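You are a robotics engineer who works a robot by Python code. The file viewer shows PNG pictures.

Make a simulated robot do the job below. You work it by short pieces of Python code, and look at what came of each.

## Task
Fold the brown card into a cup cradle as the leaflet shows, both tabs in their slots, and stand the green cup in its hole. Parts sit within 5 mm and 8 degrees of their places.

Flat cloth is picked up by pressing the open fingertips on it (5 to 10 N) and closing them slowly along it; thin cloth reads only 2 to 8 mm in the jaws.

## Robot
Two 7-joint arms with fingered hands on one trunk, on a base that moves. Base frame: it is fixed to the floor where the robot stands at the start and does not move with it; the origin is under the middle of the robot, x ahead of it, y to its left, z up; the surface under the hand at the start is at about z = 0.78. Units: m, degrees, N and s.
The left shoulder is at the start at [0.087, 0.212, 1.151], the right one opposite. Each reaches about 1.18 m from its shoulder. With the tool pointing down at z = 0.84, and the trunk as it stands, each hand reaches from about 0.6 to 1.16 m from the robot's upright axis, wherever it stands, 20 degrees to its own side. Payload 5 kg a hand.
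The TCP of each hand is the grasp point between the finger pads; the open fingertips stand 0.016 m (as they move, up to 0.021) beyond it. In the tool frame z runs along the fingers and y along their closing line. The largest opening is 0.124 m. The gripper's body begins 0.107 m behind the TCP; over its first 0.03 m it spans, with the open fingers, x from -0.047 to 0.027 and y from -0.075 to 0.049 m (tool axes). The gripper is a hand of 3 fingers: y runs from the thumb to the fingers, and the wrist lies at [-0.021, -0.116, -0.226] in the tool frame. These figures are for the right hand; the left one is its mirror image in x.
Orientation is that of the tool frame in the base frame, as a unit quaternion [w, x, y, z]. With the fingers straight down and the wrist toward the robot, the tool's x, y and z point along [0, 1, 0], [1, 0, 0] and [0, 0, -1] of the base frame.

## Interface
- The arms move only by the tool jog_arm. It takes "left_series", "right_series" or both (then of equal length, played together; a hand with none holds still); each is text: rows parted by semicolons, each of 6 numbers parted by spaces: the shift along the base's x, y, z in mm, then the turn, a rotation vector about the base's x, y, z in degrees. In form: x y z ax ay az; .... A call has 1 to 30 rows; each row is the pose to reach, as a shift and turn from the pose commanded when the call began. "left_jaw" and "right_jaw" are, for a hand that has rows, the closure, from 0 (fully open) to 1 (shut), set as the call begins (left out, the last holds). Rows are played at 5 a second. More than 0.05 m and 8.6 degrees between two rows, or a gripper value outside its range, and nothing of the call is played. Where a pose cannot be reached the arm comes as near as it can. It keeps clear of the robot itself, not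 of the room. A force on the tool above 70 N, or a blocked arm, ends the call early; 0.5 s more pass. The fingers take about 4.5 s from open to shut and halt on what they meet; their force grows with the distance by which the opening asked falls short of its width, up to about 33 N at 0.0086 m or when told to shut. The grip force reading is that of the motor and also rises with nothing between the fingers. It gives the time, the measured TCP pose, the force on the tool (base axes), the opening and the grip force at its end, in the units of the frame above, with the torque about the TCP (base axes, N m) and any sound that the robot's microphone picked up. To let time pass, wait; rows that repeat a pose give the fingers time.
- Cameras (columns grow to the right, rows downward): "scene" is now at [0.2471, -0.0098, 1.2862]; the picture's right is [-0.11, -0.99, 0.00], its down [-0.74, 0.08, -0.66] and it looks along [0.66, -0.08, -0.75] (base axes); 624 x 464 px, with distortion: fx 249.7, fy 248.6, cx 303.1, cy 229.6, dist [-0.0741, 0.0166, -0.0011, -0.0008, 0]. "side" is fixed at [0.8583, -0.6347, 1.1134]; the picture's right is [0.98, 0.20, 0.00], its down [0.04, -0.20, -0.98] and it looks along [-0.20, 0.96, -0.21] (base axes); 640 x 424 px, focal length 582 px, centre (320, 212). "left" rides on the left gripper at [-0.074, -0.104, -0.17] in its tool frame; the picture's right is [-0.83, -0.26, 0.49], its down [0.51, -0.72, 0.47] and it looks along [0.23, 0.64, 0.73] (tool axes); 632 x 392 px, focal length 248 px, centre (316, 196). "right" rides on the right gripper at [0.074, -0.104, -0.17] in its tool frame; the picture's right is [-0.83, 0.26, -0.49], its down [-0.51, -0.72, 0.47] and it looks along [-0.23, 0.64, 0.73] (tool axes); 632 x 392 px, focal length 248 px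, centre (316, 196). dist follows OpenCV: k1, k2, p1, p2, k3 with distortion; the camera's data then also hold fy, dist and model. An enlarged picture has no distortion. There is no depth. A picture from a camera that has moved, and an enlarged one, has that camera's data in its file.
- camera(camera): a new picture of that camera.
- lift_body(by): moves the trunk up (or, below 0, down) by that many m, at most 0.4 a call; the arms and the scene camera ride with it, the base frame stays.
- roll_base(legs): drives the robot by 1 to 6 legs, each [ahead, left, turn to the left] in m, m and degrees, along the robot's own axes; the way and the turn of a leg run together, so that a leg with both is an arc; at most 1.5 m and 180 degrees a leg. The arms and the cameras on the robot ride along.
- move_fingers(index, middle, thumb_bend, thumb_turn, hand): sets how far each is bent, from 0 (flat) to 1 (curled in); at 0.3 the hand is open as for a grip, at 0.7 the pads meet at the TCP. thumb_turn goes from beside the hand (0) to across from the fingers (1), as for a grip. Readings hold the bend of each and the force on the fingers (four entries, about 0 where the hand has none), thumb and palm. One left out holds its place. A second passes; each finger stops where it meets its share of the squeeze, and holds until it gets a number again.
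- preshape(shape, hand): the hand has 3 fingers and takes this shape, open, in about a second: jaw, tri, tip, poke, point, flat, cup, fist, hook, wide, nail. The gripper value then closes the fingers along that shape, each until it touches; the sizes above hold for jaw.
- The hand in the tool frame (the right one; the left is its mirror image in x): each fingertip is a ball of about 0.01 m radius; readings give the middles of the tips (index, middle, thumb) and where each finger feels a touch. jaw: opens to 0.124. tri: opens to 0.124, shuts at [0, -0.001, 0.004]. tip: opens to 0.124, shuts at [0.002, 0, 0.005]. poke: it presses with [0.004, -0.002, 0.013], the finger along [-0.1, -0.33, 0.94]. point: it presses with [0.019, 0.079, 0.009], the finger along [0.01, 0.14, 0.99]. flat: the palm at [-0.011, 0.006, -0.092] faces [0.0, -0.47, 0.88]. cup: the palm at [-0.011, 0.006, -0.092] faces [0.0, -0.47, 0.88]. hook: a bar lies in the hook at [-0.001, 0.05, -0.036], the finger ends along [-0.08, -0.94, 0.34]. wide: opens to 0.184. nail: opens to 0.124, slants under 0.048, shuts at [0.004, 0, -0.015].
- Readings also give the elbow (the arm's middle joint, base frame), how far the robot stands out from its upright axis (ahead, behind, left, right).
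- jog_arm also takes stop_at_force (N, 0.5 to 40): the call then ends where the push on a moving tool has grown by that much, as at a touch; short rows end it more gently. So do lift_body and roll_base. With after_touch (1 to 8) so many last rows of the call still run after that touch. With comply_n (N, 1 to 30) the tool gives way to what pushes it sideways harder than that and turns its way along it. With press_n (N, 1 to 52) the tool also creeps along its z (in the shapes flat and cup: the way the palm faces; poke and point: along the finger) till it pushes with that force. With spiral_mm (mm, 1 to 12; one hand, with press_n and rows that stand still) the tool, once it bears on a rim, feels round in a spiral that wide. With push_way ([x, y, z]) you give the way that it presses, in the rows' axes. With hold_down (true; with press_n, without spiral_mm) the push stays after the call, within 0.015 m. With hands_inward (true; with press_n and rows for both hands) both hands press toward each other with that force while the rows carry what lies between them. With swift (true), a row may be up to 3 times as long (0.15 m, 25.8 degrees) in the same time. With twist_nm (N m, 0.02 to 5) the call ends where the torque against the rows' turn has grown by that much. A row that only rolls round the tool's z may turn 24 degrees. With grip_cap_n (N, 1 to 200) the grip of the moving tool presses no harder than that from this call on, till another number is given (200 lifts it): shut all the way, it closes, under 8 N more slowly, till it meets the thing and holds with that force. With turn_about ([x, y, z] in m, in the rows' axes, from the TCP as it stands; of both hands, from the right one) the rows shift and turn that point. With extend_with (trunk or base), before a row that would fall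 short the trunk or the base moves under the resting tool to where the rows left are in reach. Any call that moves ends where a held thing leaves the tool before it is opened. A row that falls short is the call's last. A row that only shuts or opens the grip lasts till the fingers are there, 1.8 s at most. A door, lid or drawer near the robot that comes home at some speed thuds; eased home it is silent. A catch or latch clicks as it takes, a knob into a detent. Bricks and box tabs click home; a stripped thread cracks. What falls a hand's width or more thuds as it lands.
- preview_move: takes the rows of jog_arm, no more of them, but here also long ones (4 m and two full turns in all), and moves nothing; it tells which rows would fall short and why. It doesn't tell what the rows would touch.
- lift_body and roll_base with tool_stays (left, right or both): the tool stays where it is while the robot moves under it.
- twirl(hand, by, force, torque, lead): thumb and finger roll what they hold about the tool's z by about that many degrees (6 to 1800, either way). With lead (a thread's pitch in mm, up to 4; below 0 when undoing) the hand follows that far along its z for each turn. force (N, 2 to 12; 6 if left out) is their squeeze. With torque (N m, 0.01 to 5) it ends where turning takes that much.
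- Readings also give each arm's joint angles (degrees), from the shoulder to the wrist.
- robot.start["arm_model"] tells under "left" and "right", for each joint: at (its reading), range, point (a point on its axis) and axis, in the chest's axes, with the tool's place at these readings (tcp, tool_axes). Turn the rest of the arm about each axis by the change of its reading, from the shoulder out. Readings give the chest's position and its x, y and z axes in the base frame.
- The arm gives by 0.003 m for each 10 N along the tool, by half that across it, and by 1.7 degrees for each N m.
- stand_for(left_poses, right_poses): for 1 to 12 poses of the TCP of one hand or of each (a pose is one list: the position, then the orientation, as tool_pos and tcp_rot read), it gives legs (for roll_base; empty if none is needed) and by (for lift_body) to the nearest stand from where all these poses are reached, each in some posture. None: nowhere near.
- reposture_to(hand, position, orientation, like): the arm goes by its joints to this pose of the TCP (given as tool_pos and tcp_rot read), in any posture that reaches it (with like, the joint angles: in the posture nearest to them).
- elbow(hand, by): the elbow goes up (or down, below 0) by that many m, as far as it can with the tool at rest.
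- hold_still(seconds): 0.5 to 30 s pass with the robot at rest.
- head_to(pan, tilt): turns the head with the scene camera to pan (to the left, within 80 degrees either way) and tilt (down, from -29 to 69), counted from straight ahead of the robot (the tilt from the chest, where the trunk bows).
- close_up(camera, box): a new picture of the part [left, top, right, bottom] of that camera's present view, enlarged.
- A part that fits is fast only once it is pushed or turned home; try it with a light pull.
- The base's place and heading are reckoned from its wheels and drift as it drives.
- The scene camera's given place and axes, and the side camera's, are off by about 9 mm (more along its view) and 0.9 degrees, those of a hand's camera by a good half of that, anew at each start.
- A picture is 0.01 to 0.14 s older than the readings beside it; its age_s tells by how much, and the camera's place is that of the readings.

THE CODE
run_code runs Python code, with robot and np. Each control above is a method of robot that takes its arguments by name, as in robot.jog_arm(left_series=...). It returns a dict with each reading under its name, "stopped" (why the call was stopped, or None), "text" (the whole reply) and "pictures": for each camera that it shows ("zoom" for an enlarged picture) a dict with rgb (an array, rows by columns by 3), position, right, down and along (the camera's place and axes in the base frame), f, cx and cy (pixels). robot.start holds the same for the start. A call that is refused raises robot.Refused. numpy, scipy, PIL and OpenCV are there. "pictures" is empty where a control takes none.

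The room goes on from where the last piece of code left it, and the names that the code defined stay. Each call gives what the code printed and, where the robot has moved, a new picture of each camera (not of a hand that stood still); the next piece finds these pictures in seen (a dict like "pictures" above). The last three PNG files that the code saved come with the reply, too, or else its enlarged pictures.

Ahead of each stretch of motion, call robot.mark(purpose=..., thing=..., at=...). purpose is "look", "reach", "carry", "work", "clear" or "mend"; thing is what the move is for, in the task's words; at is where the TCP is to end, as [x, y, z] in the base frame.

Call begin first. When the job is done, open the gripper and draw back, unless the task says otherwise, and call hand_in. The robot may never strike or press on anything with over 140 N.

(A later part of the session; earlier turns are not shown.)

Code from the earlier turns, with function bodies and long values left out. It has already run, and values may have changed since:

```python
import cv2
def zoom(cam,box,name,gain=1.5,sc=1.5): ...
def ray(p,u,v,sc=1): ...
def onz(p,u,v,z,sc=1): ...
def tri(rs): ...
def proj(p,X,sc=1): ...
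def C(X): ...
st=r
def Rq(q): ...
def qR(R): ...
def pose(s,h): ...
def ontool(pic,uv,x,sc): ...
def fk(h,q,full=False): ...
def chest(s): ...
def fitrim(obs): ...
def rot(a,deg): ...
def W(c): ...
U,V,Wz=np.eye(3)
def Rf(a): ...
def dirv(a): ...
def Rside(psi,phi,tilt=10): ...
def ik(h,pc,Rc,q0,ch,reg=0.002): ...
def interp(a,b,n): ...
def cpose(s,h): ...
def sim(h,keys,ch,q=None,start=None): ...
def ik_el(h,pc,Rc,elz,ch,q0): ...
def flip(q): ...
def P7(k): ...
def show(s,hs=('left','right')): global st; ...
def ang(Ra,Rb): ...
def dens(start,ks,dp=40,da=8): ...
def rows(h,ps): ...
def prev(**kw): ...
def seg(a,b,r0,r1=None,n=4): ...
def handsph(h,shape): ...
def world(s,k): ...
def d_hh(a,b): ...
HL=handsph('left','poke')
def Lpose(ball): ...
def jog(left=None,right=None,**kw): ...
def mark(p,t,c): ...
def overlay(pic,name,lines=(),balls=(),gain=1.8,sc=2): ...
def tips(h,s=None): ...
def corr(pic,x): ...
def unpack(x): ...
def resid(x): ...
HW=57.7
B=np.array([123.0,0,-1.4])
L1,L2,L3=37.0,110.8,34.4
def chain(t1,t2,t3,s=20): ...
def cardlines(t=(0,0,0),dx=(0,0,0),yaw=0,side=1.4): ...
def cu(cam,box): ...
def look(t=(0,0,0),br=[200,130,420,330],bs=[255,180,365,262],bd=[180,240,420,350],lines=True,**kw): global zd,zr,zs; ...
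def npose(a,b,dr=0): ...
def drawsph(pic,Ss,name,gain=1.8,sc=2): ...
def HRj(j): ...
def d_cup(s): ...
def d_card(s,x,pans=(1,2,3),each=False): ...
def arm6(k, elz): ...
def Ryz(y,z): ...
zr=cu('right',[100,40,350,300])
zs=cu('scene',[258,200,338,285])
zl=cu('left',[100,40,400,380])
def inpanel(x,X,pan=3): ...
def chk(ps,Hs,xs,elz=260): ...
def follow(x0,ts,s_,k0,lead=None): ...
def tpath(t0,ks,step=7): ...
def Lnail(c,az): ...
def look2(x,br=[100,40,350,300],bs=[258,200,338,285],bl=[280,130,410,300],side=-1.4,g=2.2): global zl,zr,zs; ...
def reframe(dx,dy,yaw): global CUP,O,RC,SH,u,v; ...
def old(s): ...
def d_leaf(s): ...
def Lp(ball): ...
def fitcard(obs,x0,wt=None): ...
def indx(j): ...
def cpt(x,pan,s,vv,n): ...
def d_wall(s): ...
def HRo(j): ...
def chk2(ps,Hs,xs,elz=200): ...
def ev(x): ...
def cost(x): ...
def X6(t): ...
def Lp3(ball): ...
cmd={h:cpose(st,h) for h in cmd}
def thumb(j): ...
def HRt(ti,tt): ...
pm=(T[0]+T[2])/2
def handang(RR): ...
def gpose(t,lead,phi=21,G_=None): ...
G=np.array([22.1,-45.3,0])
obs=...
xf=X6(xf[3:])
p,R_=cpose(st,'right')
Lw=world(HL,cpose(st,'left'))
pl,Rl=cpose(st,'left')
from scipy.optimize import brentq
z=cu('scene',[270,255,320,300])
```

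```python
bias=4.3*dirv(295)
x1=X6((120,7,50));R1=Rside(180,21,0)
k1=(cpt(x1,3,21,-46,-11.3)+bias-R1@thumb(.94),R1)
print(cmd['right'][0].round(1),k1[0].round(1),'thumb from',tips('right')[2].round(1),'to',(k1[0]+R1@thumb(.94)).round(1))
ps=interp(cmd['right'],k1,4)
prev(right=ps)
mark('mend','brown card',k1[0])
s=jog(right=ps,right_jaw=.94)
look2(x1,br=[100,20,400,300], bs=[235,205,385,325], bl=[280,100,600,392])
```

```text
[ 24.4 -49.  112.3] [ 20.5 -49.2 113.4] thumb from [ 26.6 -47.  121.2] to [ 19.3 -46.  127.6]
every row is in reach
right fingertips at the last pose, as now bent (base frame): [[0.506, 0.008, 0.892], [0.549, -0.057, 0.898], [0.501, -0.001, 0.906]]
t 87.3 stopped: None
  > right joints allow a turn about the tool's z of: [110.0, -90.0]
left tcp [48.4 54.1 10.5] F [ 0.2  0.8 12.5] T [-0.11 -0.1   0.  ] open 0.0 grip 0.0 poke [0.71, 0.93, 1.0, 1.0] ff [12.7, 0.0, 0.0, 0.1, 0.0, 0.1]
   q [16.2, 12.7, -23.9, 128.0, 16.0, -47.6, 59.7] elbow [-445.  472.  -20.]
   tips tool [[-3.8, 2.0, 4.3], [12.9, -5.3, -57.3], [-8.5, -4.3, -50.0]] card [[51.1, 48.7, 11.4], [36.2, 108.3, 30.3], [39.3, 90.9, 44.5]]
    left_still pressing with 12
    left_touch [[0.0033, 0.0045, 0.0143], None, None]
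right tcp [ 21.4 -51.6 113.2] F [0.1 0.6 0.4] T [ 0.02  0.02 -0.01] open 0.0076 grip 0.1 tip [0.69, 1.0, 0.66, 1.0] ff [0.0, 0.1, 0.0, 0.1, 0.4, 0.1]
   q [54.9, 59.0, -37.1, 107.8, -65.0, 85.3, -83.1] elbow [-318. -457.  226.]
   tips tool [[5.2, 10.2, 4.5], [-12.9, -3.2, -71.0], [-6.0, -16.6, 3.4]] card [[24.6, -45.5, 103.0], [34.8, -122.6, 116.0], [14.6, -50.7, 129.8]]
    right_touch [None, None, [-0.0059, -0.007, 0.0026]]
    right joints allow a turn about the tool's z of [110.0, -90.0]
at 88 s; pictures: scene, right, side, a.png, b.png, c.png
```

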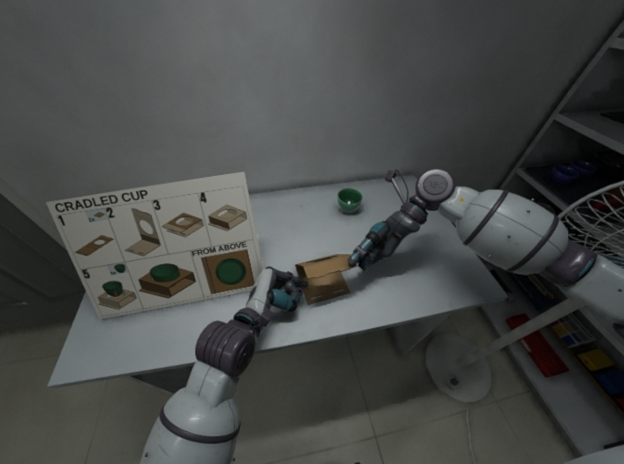

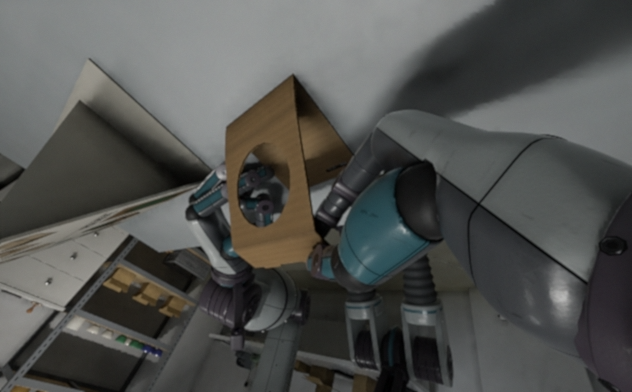

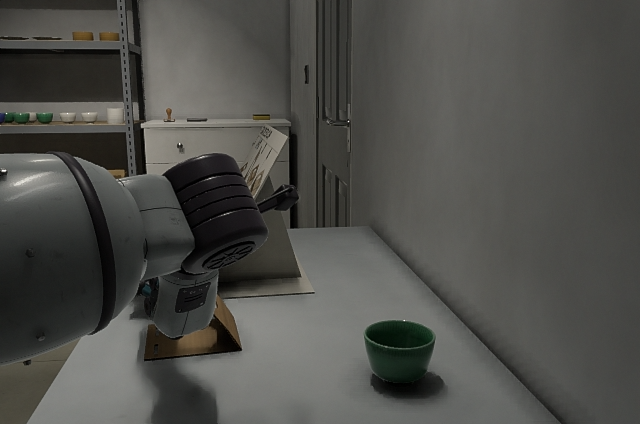

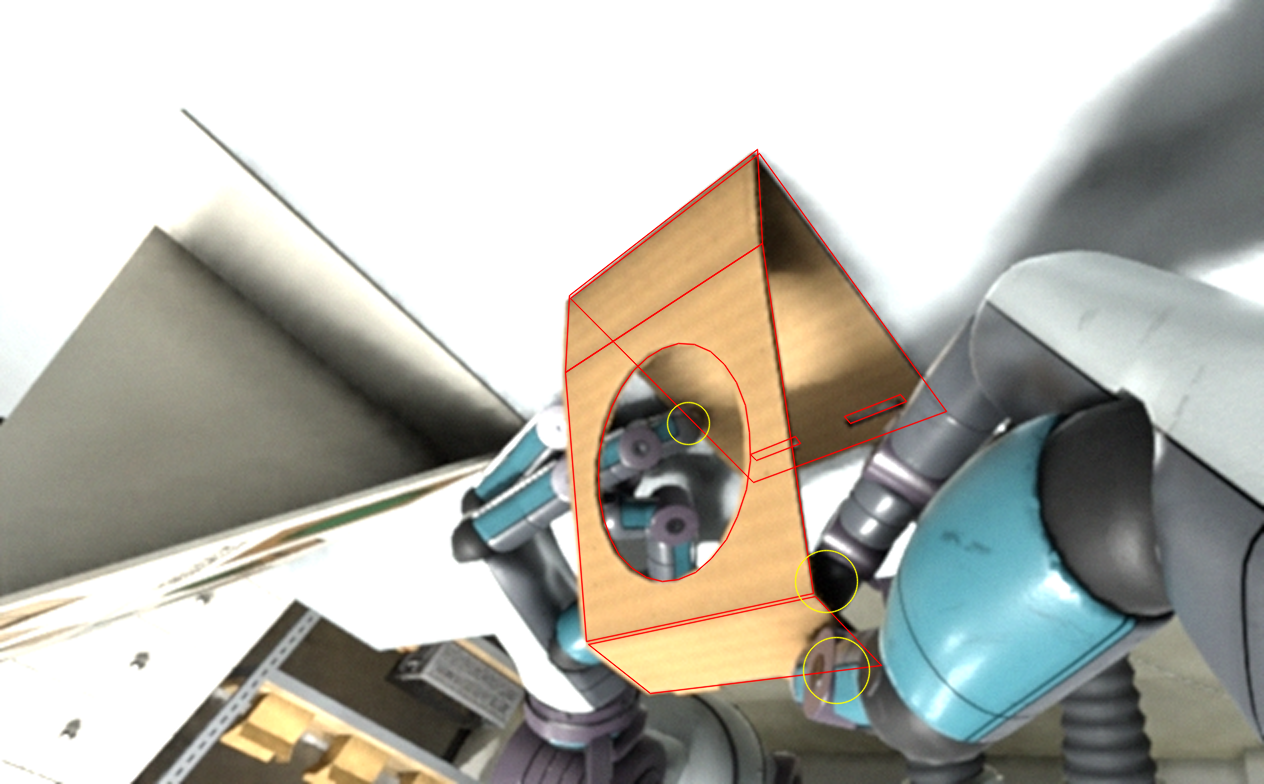

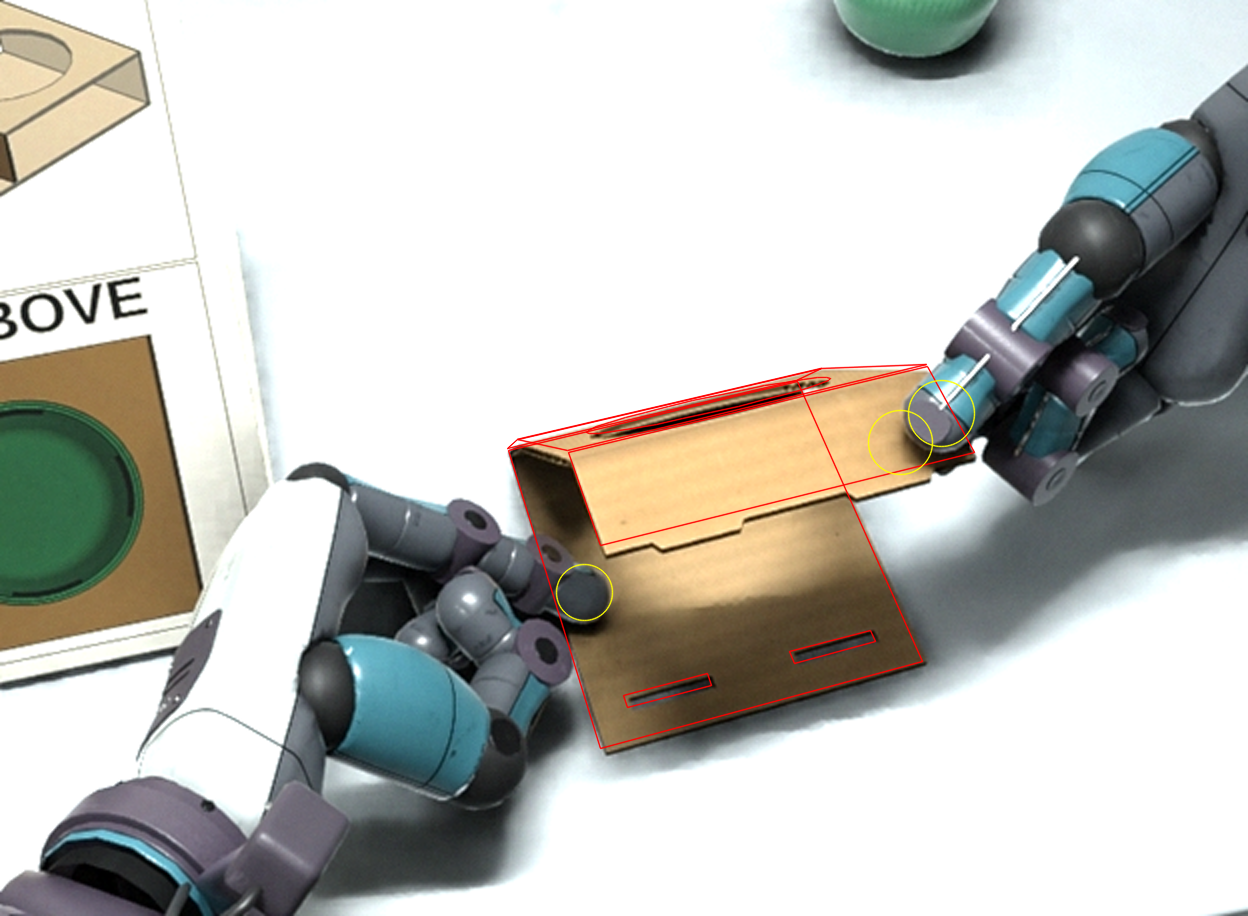

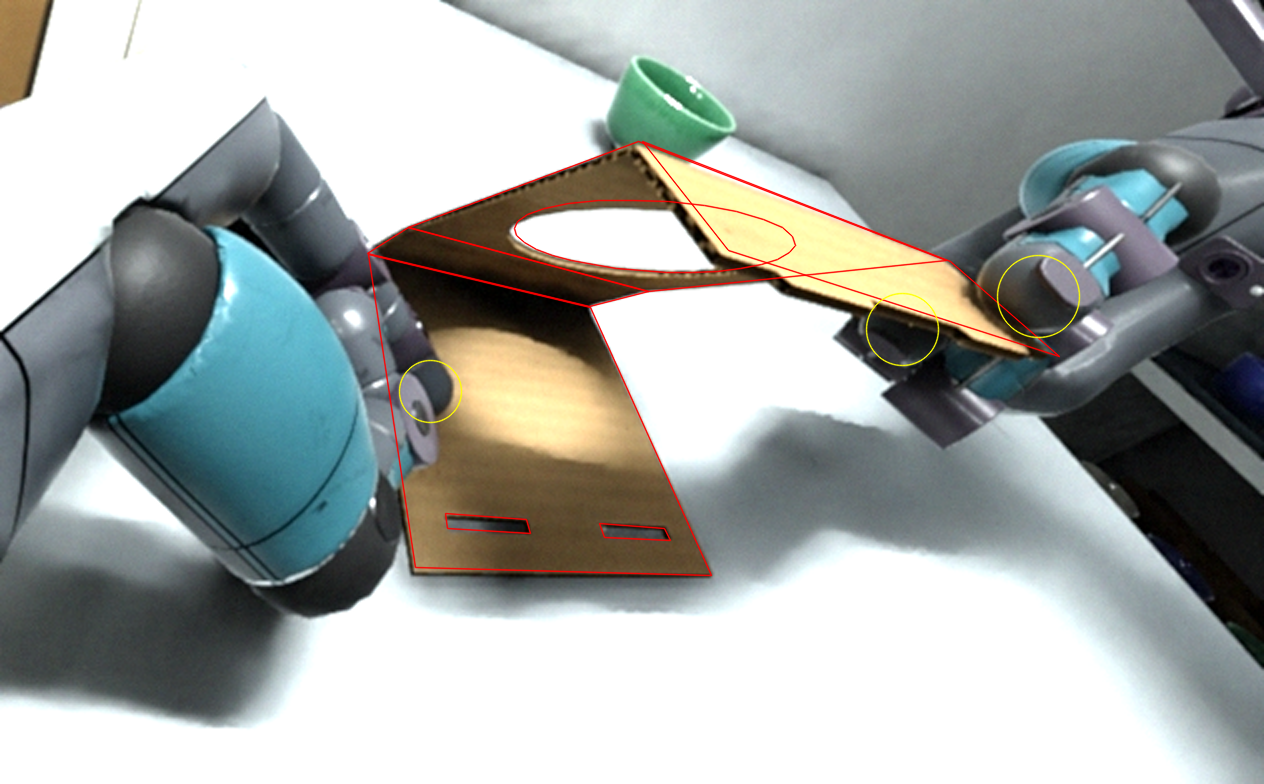

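```python
obs=[(zl,(411,572),(0,0,HW,1.4)),(zl,(710,575),(0,0,-HW,1.4)),(zl,(370,252),(1,0,HW,0)),(zl,(639,146),(3,0,HW,-1.4)),(zl,(723,256),(3,L3,HW,-1.4)),
(zs,(607,750),(0,0,HW,1.4)),(zs,(926,661),(0,0,-HW,1.4)),(zs,(606,552),(3,L3,HW,-1.4)),(zs,(974,455),(3,L3,-HW,-1.4)),(zs,(924,368),(3,0,-HW,-1.4)),(zs,(571,456),(3,0,HW,-1.4)),
(zr,(757,152),(1,0,-HW,-1.4)),(zr,(570,296),(1,0,HW,-1.4)),(zr,(587,643),(3,0,HW,-1.4)),(zr,(650,693),(3,L3,HW,-1.4)),(zr,(813,595),(3,0,-HW,-1.4))]
xf=fitcard(obs,x1)
def tri3(obs):
    A=np.zeros((3,3));b=np.zeros(3)
    for pic,(px,py) in obs:
        d=pic['along']+pic['right']*((px-.5)/2-pic['cx'])/pic['f']+pic['down']*((py-.5)/2-pic['cy'])/pic['f'];d/=np.linalg.norm(d)
        M=np.eye(3)-np.outer(d,d);A+=M;b+=M@pic['position']
    X=np.linalg.solve(A,b);print('res',[(proj(p_,X,2)-uv).round() for p_,uv in obs]);return C(X)
tb=tri3([(zr,(825,672)),(zl,(1019,290)),(zs,(938,419))])
print(tb.round(1),inpanel(xf,tb,3).round(1),'tool(cmd)',(cmd['right'][1].T@(tb-cmd['right'][0])).round(1),'tool(read)',(cpose(st,'right')[1].T@(tb-cpose(st,'right')[0])).round(1),handang(cpose(st,'right')[1]))
z=cu('right',[250,180,350,290]);overlay(z,'a.png',cardlines(xf[3:],(xf[0],xf[1],0),xf[2],-1.4),[],3.5)
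z=cu('left',[480,190,632,290]);overlay(z,'c.png',cardlines(xf[3:],(xf[0],xf[1],0),xf[2],-1.4),[],4)
```

```text
card [ -0.48  -0.24   0.24 114.38  14.59  48.55] res [ 1.3 -0.6  0.6  0.3 -1.7  2.2  0.4 -0.1  0.6  0.1 -1.9 -0.2 -1.   0.2 -1.3 -1.   0.1 -0.2  1.1 -0.2 -0.8 -0.5 -0.  -0.7 -0.1  0.1  1.   0.   0.8
 -0.7  0.9 -0.1]
res [array([ 3., -3.]), array([9., 4.]), array([-7., -4.])]
[ 15.1 -47.9 129.3] [ 23.1 -47.7  -9.9] tool(cmd) [ -4.5 -16.    3.2] tool(read) [ -4.5 -16.1   5.9] (np.float64(179.9), np.float64(21.0), np.float64(0.3))
at 88 s; pictures: a.png, c.png
```

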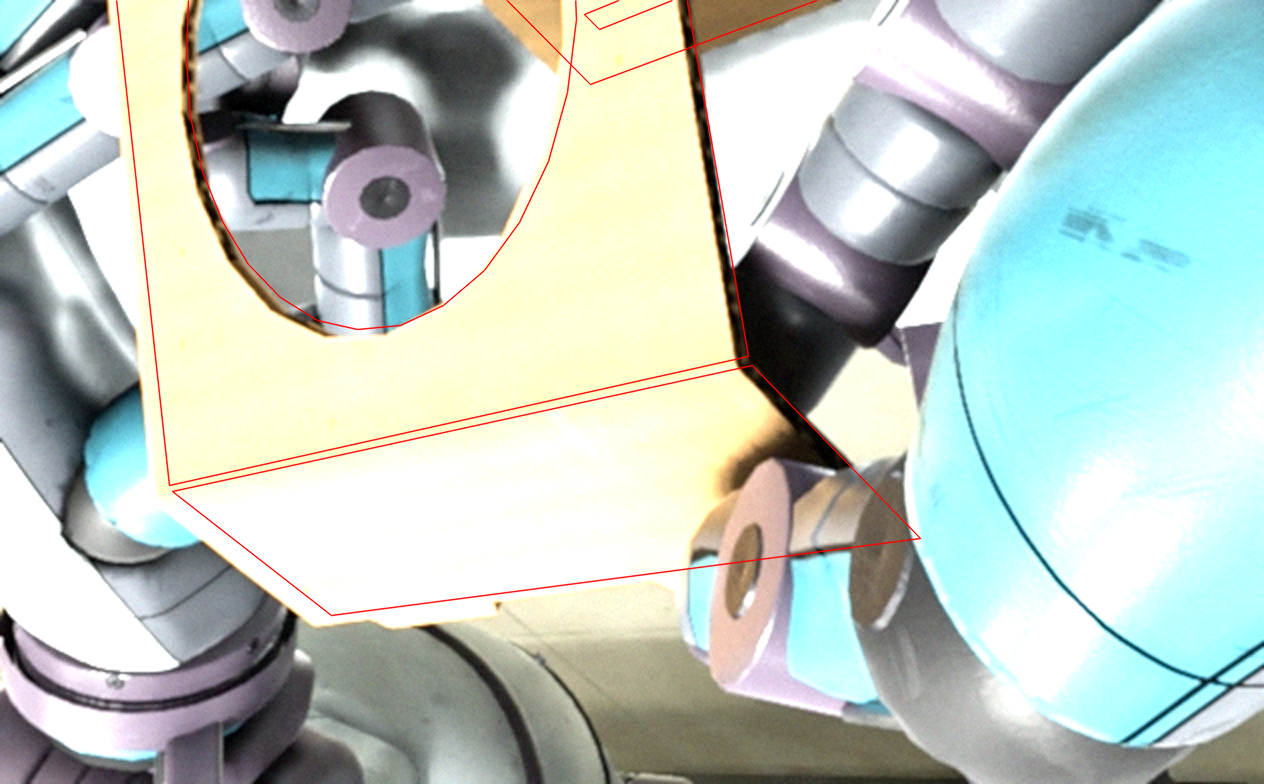

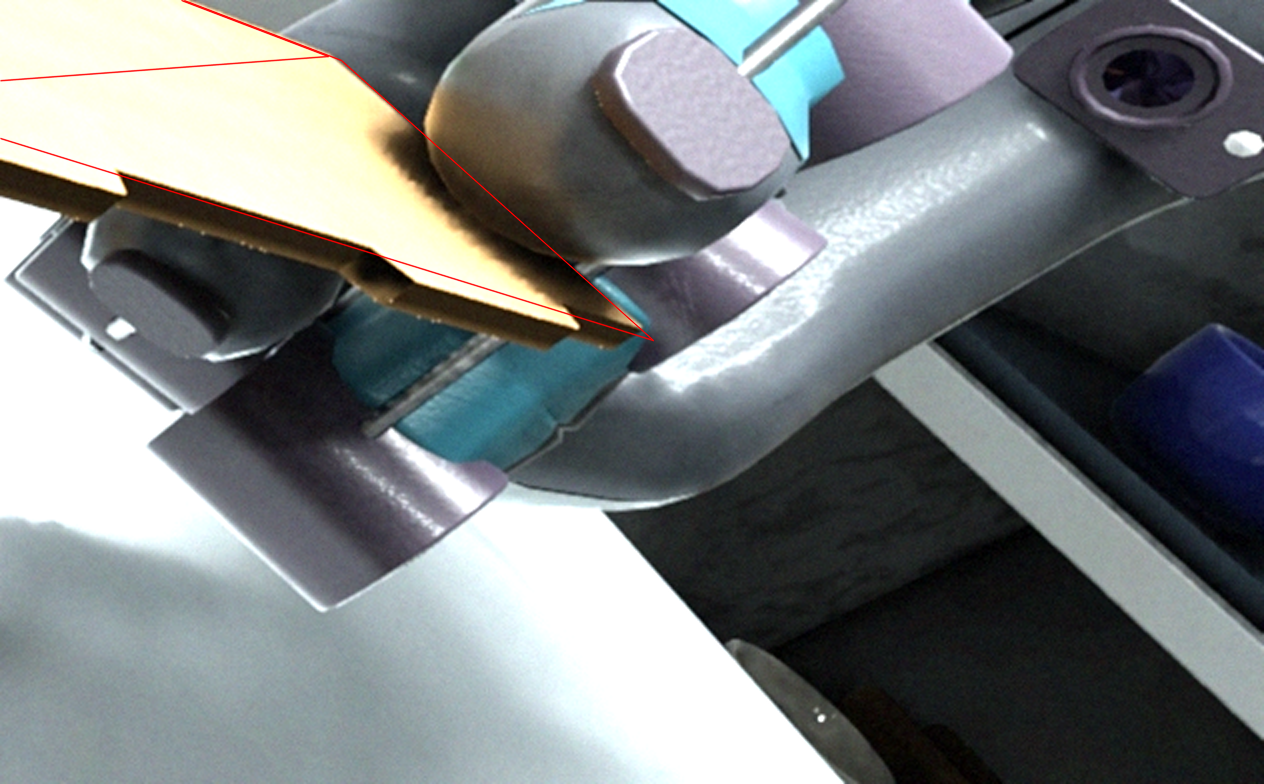

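```python
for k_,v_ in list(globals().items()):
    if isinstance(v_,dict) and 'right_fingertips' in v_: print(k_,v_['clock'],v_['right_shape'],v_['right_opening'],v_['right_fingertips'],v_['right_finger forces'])
for nm in ('ti','tt','T0','T1'):
    if nm in globals(): print(nm,globals()[nm])
r_=robot.camera(camera='right'); print(r_['text'][:1500])
overlay(z,'c.png',[],[tips('right')[0],tips('right')[2],tb],4)
```

```text
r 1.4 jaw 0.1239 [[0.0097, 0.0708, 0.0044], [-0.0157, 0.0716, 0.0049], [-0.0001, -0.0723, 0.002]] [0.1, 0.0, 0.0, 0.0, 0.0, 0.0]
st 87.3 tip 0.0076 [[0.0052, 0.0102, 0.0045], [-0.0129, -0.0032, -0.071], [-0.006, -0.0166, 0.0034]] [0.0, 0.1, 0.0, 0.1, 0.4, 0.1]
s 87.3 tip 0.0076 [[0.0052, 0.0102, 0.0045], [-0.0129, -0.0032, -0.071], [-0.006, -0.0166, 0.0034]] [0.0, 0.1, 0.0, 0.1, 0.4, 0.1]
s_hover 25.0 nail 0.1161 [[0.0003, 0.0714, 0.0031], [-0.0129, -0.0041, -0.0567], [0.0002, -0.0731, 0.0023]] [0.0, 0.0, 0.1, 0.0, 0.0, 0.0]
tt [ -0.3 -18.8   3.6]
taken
at 88 s; pictures: c.png
```

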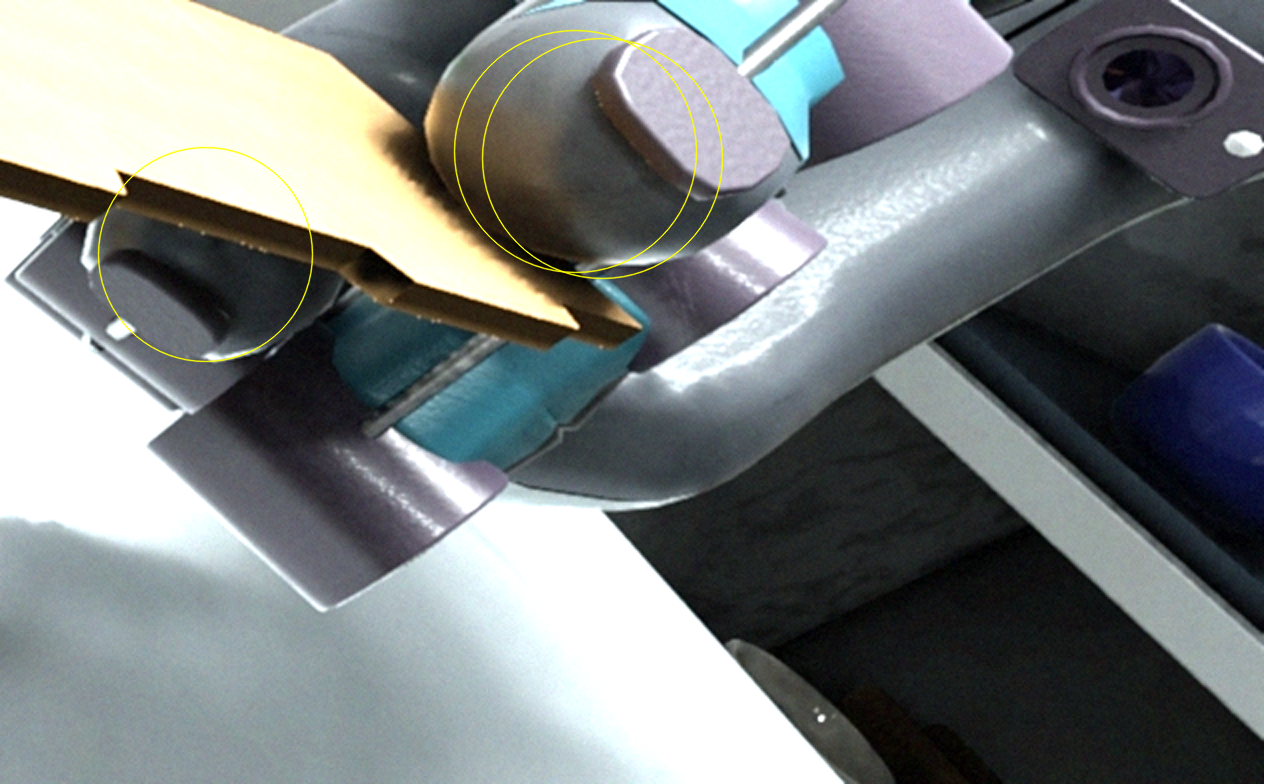

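```python
import re,json
def nowtips(h='right'):
    t=robot.preview_move(**{h+'_series':'0 0 0 0 0 0'})['text'];T=np.array(json.loads(re.search(r'(\[\[.*\]\])',t).group(1)))
    return np.array([C(x) for x in T])
T=nowtips();print(T.round(1));Tt=(T-cmd['right'][0])@cmd['right'][1];print(Tt.round(1));print((Tt-Tt[1]+[-12.9,-3.2,-71]).round(1))
```

```text
[[  23.5  -44.6  104. ]
 [  35.2 -121.6  116. ]
 [  15.6  -49.7  131. ]]
[[  4.5   9.4   3.2]
 [-12.2  -2.6 -72.9]
 [ -4.8 -17.6   1.3]]
[[  3.8   8.8   5.1]
 [-12.9  -3.2 -71. ]
 [ -5.4 -18.2   3.1]]
at 88 s; pictures: scene, side
```

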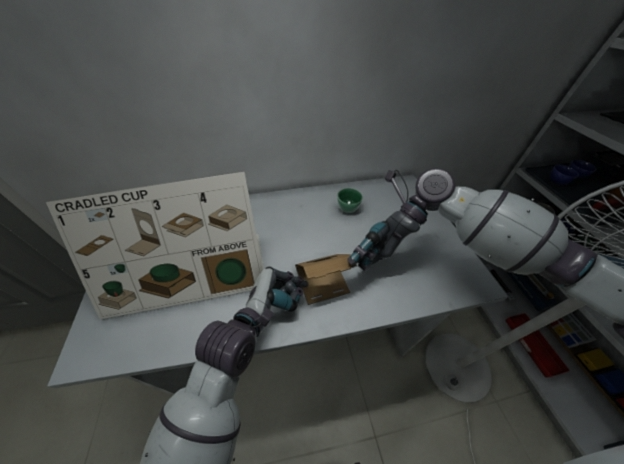

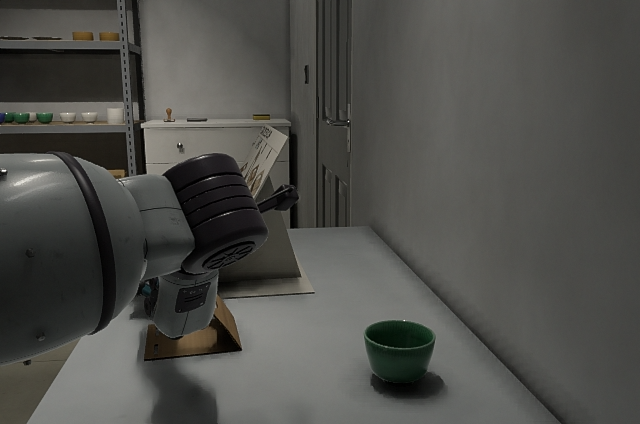

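```python
def about1(k,a):
    Rm=cv2.Rodrigues(-V*np.radians(a))[0];return (B+Rm@(k[0]-B),Rm@k[1])
k2=about1(cmd['right'],8);k2=(k2[0]+4*dirv(188),k2[1]);print(handang(k2[1]),k2[0].round(1))
mark('work','brown card',k2[0])
s=jog(right=interp(cmd['right'],k2,3),right_jaw=.90)
look2(X6((128,7,48)),br=[100,20,400,300], bs=[235,205,385,325], bl=[280,100,632,392])
T=nowtips();Tt=(T-cmd['right'][0])@cmd['right'][1];print((Tt-Tt[1]+[-12.9,-3.2,-71]).round(1))
```

```text
(np.float64(188.0), np.float64(21.0), np.float64(0.0)) [  1.5 -49.2  97.4]
t 88.7 stopped: None
  > right joints allow a turn about the tool's z of: [310.0, -80.0]
left tcp [48.1 54.9  9. ] F [2.8 0.  9.6] T [-0.09  0.01  0.04] open 0.0 grip 0.1 poke [0.72, 0.93, 1.0, 1.0] ff [10.3, 0.0, 0.1, 0.0, 0.1, 0.0]
   q [16.3, 12.7, -23.9, 127.9, 16.0, -47.6, 59.7] elbow [-445.  472.  -20.]
   tips tool [[-4.9, -1.6, 3.5], [12.9, -5.3, -57.3], [-8.5, -4.3, -50.0]] card [[47.2, 49.2, 11.2], [35.9, 109.1, 28.8], [39.0, 91.7, 43.0]]
    left_still pressing with 12
    left_touch [[0.0012, 0.0006, 0.0131], None, None]
right tcp [  2.2 -50.7  99.3] F [0.6 0.7 0.4] T [-0.01  0.03 -0.02] open 0.0168 grip 0.2 tip [0.65, 0.94, 0.64, 1.0] ff [0.0, 0.0, 0.0, 0.1, 0.4, 0.0]
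   q [49.6, 62.1, -34.9, 112.4, -68.4, 78.3, -89.5] elbow [-351. -463.  233.]
   tips tool [[3.5, 16.6, 4.9], [-12.8, -2.7, -59.2], [2.1, -18.9, 2.8]] card [[6.1, -44.8, 83.1], [11.3, -110.5, 103.2], [0.4, -47.4, 118.1]]
    right joints allow a turn about the tool's z of [310.0, -80.0]
[[  3.2  15.9  -7.4]
 [-12.9  -3.2 -71. ]
 [  2.1 -19.5  -9. ]]
at 89 s; pictures: scene, right, side, a.png, b.png, c.png
```

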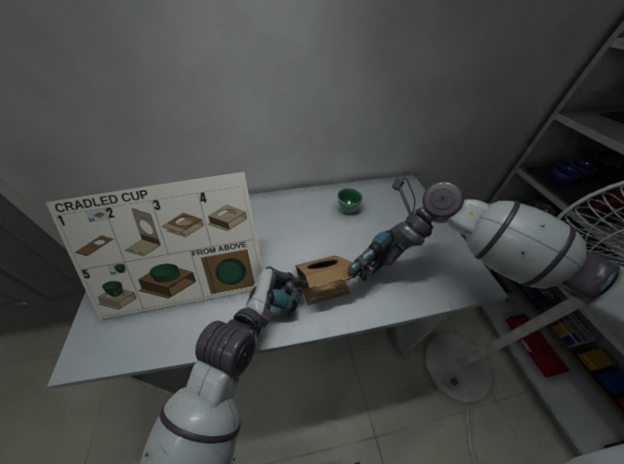

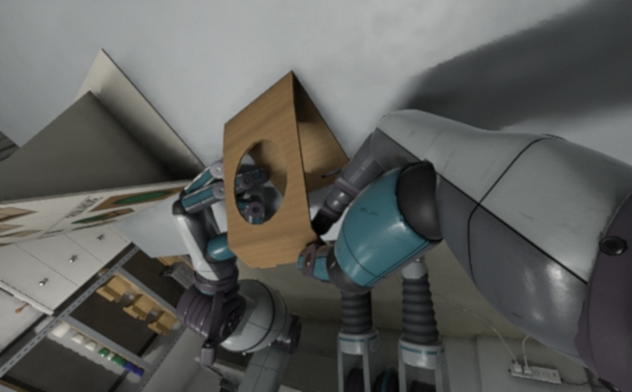

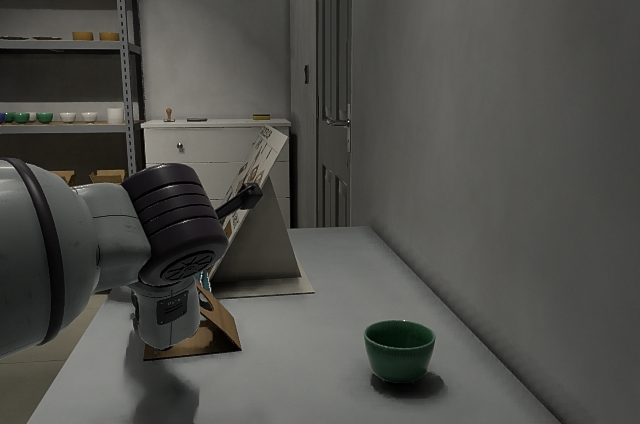

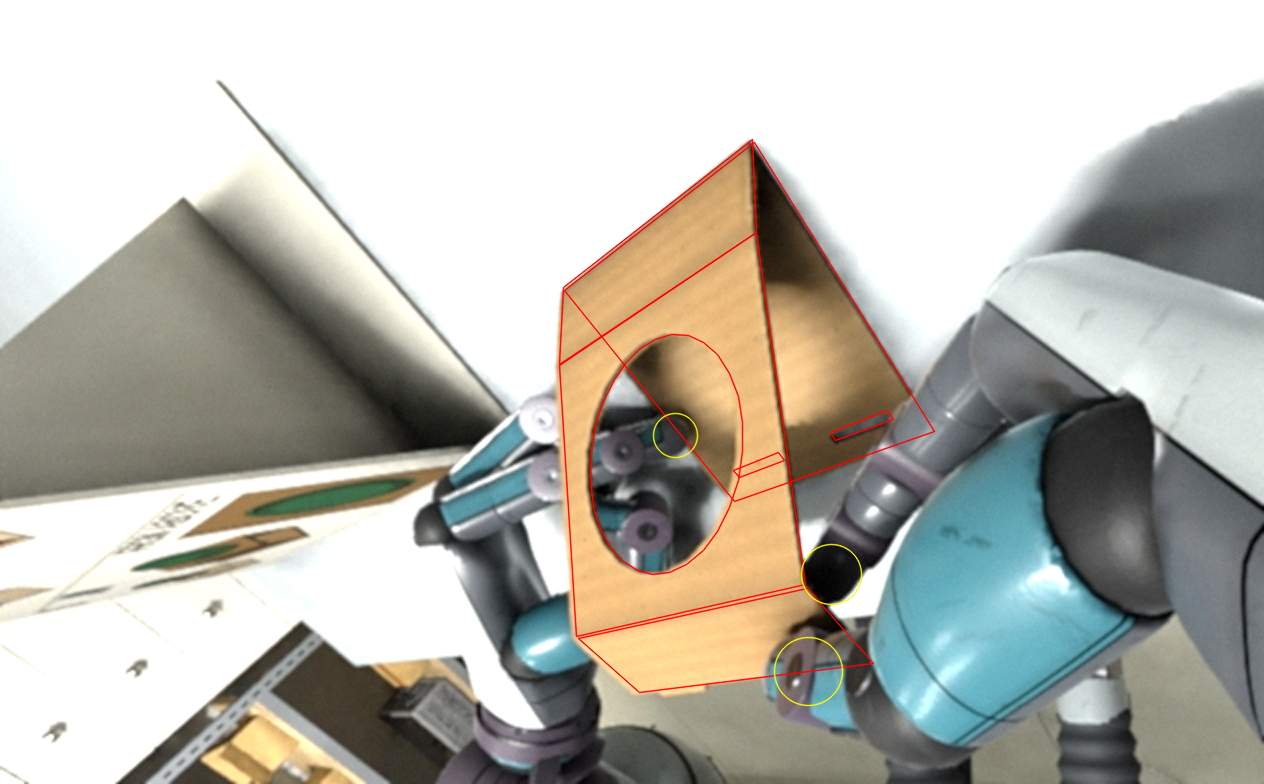

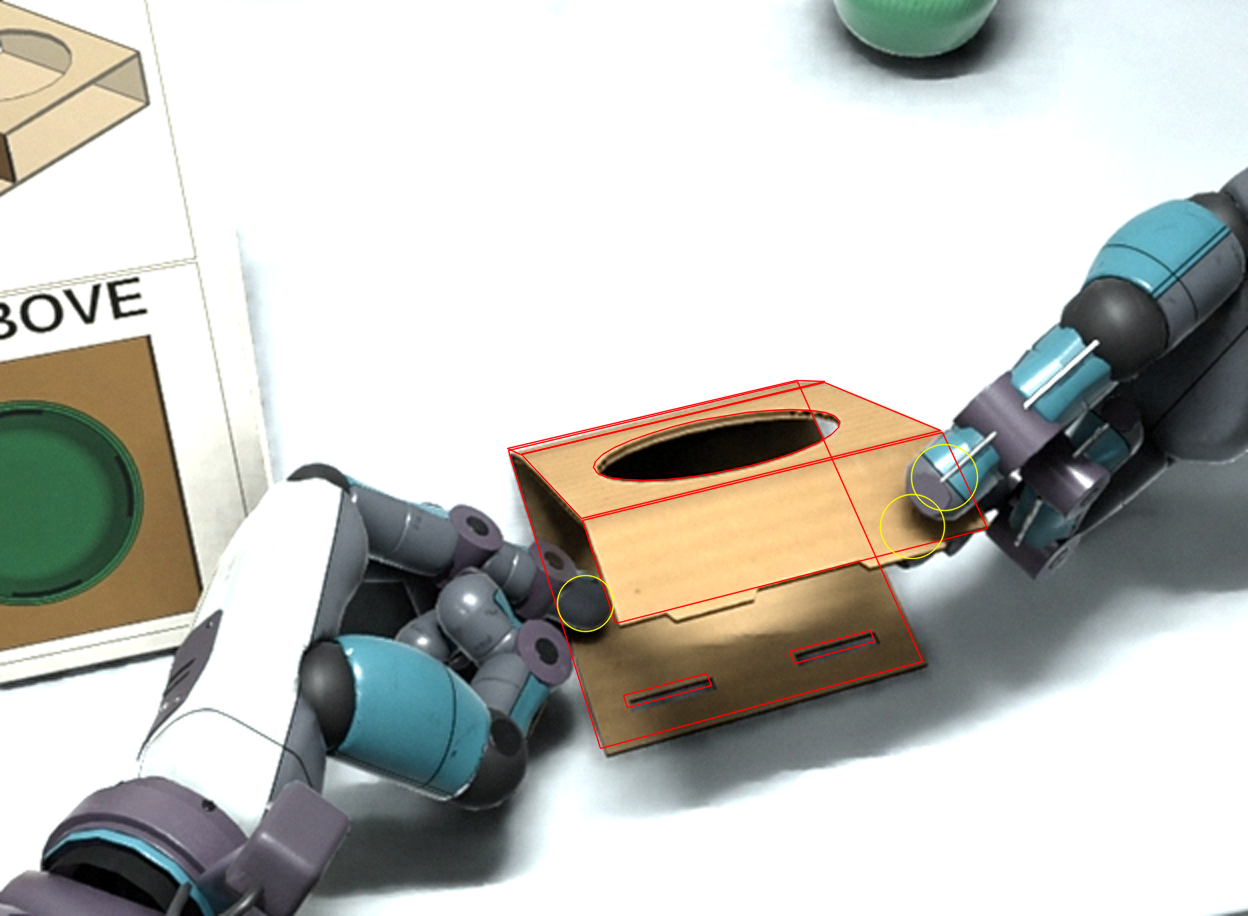

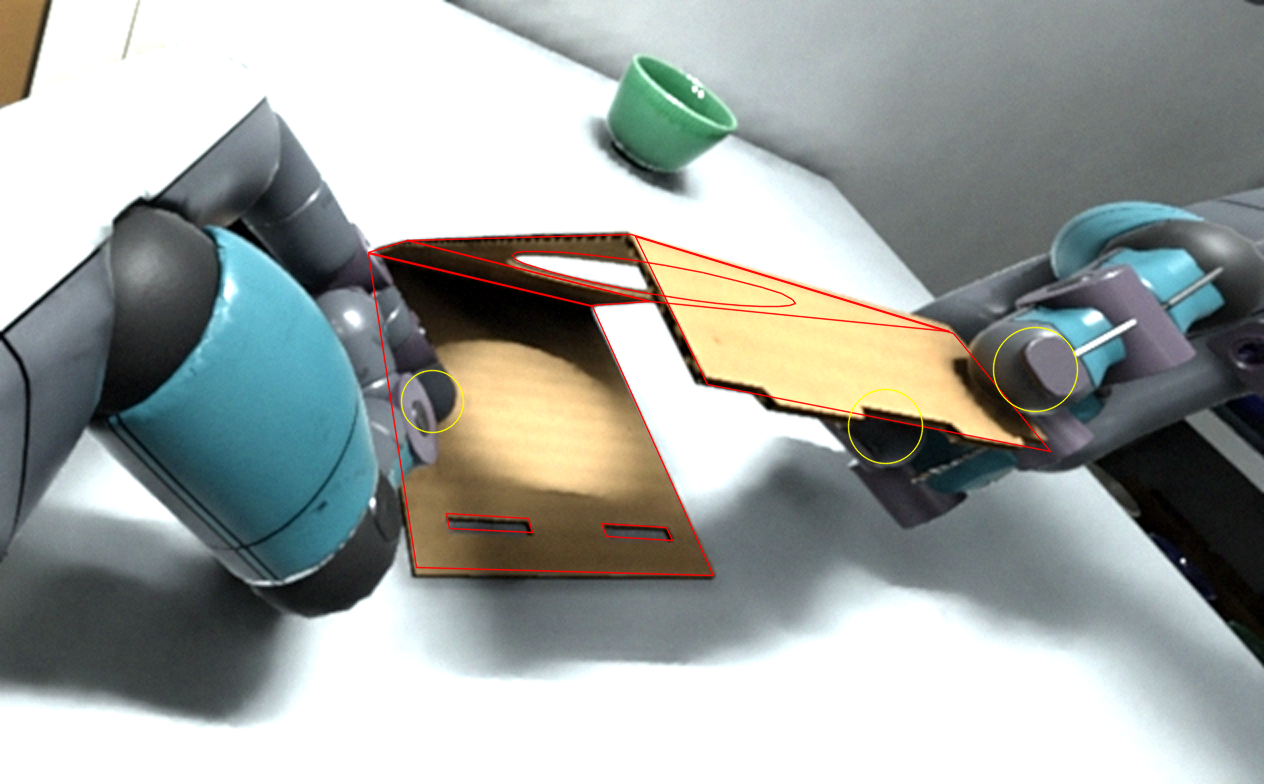

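```python
x2=X6((128,7,48))
for b in tips('right')[[0,2]]: print(inpanel(x2,b,3).round(1))
print('cmd-based thumb',inpanel(x2,cmd['right'][0]+cmd['right'][1]@[2.1,-18.9,2.8],3).round(1))
G=np.array([19.5,-45.5,0]);pm=np.array([2.5,-2.5,4.4])
k3,x3=gpose((133,7,52),-2);print(k3[0].round(1),handang(k3[1]),'step in tool',(cmd['right'][1].T@(k3[0]-cmd['right'][0])).round(1))
ts=tpath((133,7,52),[(141,8,100),(145,12,110),(135,31,102),(122,53,94)],7)
out=[gpose(t,-4) for t in ts];ps=[o[0] for o in out];xs=[o[1] for o in out]
Hs=HRt([3,2.5,5],[1,-7.5,4])
chk(ps,Hs,xs,260)
prev(right=[k3]+ps)
```

```text
[ 16.9 -44.8  22.2]
[ 20.8 -47.4 -13.1]
cmd-based thumb [ 21.5 -45.8 -11.3]
[ -6.3 -50.5  90.2] (np.float64(194.0), np.float64(21.0), np.float64(0.0)) step in tool [-8.7  6.1  1.9]
[ -7. -51.  86.] [134.   7.  57.] card [45.5  3.9 -4.5] thumb [83.5 -6.6] cup 192 tab 39/147 left 107 L-card 11 q6 67 tip [-24.3  83.2]
[ -8. -51.  82.] [135.   7.  63.] card [43.9  3.5 -4.5] thumb [79.4 -6.6] cup 192 tab 37/144 left 105 L-card 10 q6 62 tip [-24.4  77.5]
[ -8. -51.  79.] [136.   7.  68.] card [42.8  3.  -4.5] thumb [75.3 -6.6] cup 191 tab 36/141 left 104 L-card 10 q6 57 tip [-24.   71.9]
[ -8. -51.  75.] [137.   7.  73.] card [42.   2.3 -4.5] thumb [71.3 -6.6] cup 192 tab 35/136 left 103 L-card 9 q6 52 tip [-23.2  66.5]
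[ -8. -51.  71.] [137.   8.  79.] card [41.8  1.6 -4.5] thumb [67.3 -6.6] cup 192 tab 35/131 left 103 L-card 8 q6 47 tip [-22.1  61.4]
[ -7. -51.  68.] [138.   8.  84.] card [41.9  0.7 -4.5] thumb [63.4 -6.6] cup 194 tab 35/124 left 102 L-card 8 q6 42 tip [-20.5  56.5]
[ -7. -51.  65.] [139.   8.  89.] card [42.4 -0.2 -4.5] thumb [59.5 -6.6] cup 196 tab 36/117 left 101 L-card 7 q6 37 tip [-18.7  52. ]
[ -6. -51.  62.] [140.   8.  95.] card [43.3 -1.2 -4.5] thumb [55.8 -6.6] cup 198 tab 37/108 left 100 L-card 7 q6 32 tip [-16.5  47.8]
[ -6. -51.  59.] [141.   8. 100.] card [44.6 -2.3 -4.5] thumb [52.3 -6.6] cup 201 tab 38/99 left 100 L-card 6 q6 27 tip [-14.1  44. ]
[ -7. -51.  54.] [142.   9. 103.] card [43.4 -3.  -4.5] thumb [46.3 -6.6] cup 206 tab 37/88 left 99 L-card 4 q6 23 tip [-13.5  37.7]
[ -7. -51.  48.] [144.  11. 107.] card [41.2 -3.7 -4.5] thumb [40.6 -6.6] cup 209 tab 36/76 left 98 L-card 2 q6 20 tip [-12.5  31.6]
[ -8. -51.  43.] [145.  12. 110.] card [36.2 -4.4 -4.5] thumb [34.9 -6.6] cup 212 tab 34/63 left 97 L-card -0 q6 19 tip [-11.3  25.8]
[ -9. -51.  39.] [142.  18. 107.] card [32.7 -3.9 -4.5] thumb [31.7 -6.6] cup 213 tab 31/60 left 97 L-card 0 q6 19 tip [-11.9  22.1]
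[ -9. -51.  35.] [138.  25. 105.] card [29.  -3.3 -4.5] thumb [28.3 -6.6] cup 213 tab 27/57 left 96 L-card 0 q6 19 tip [-12.1  18.2]
[ -9. -51.  31.] [135.  31. 102.] card [25.  -2.7 -4.5] thumb [24.6 -6.6] cup 213 tab 24/53 left 95 L-card 0 q6 19 tip [-12.   14.2]
[ -8. -51.  29.] [132.  36. 100.] card [22.2 -2.3 -4.5] thumb [21.8 -6.6] cup 213 tab 21/51 left 94 L-card 1 q6 19 tip [-11.3  11.4]
[ -7. -51.  26.] [128.  42.  98.] card [19.2 -1.9 -4.5] thumb [18.8 -6.6] cup 212 tab 18/48 left 94 L-card 1 q6 19 tip [-10.3   8.5]
[ -6. -51.  23.] [125.  48.  96.] card [16.  -1.5 -4.5] thumb [15.6 -6.6] cup 211 tab 15/46 left 93 L-card 0 q6 19 tip [-9.1  5.4]
[ -5. -51.  20.] [122.  53.  94.] card [12.7 -1.1 -4.5] thumb [12.2 -6.6] cup 210 tab 12/43 left 92 L-card 0 q6 19 tip [-7.6  2.2]
every row is in reach
right fingertips at the last pose, as now bent (base frame): [[0.496, 0.002, 0.804], [0.507, -0.066, 0.811], [0.466, -0.015, 0.802]]
at 89 s; pictures: scene, side
```

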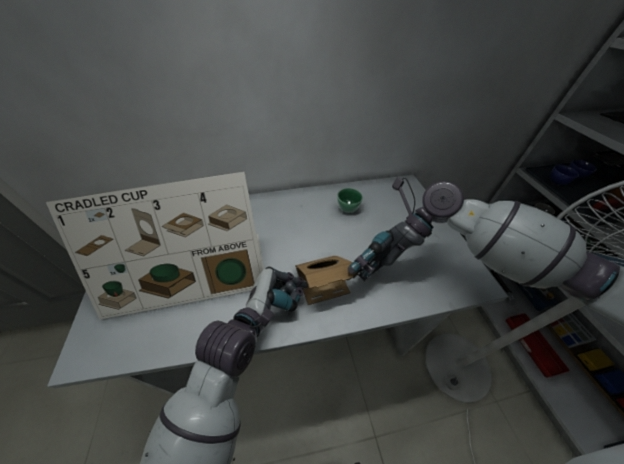

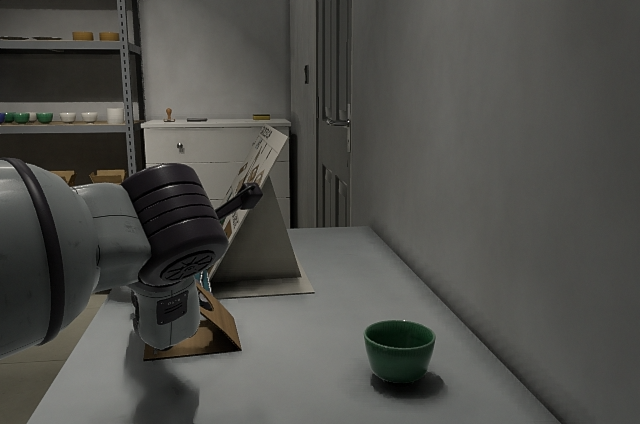

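```python
G=np.array([20.5,-46,0])
k3,x3=gpose((133,7,51),-2,phi=19)
mark('work','brown card',k3[0])
s=jog(right=interp(cmd['right'],k3,4),right_jaw=1,grip_cap_n=20)
look2(x3,br=[100,20,400,300], bs=[235,205,385,325], bl=[280,100,632,392])
for b in tips('right')[[0,2]]: print(inpanel(x3,b,3).round(1))
for b in nowtips()[[0,2]]: print(inpanel(x3,b,3).round(1),((b-cmd['right'][0])@cmd['right'][1]).round(1))
```

```text
t 90.7 stopped: None
  > right joints allow a turn about the tool's z of: [310.0, -80.0]
left tcp [47.6 54.8  6.9] F [3.7 0.4 9.8] T [-0.05  0.03  0.04] open 0.0 grip 0.1 poke [0.74, 0.93, 1.0, 1.0] ff [10.0, 0.1, 0.0, 0.1, 0.0, 0.1]
   q [16.2, 12.7, -23.9, 127.7, 16.0, -47.5, 59.7] elbow [-449.  473.  -20.]
   tips tool [[-5.8, -6.6, -1.0], [12.9, -5.3, -57.3], [-8.5, -4.3, -50.0]] card [[41.3, 51.7, 12.3], [35.6, 109.0, 26.8], [38.7, 91.6, 40.9]]
    left_still pressing with 12
    left_touch [[0.0005, -0.0069, 0.0095], None, None]
right tcp [ -6.1 -53.2  90.6] F [ 0.6 -0.8 -0.4] T [-0.04  0.02 -0.02] open 0.0039 grip 19.8 tip [0.71, 1.0, 0.67, 1.0] ff [15.2, 0.0, 0.0, 0.0, 15.0, 0.1]
   q [44.8, 64.9, -32.9, 115.4, -69.5, 71.5, -92.7] elbow [-372. -478.  244.]
   tips tool [[4.2, 4.5, 3.7], [-11.5, -4.9, -69.6], [0.3, -13.7, 2.8]] card [[-2.4, -48.3, 86.9], [4.4, -122.8, 97.8], [-9.8, -50.5, 103.8]]
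    right_touch [[0.0042, -0.0033, 0.0043], None, [-0.0006, -0.0054, 0.0032]]
    right joints allow a turn about the tool's z of [310.0, -80.0]
[ 16.9 -48.3   6.9]
[ 21.  -50.5 -11.1]
[ 17.6 -47.6   5.6] [4.6 3.2 2. ]
[ 21.9 -49.6 -11.5] [  0.4 -14.    1.3]
at 91 s; pictures: scene, right, side, a.png, b.png, c.png
```

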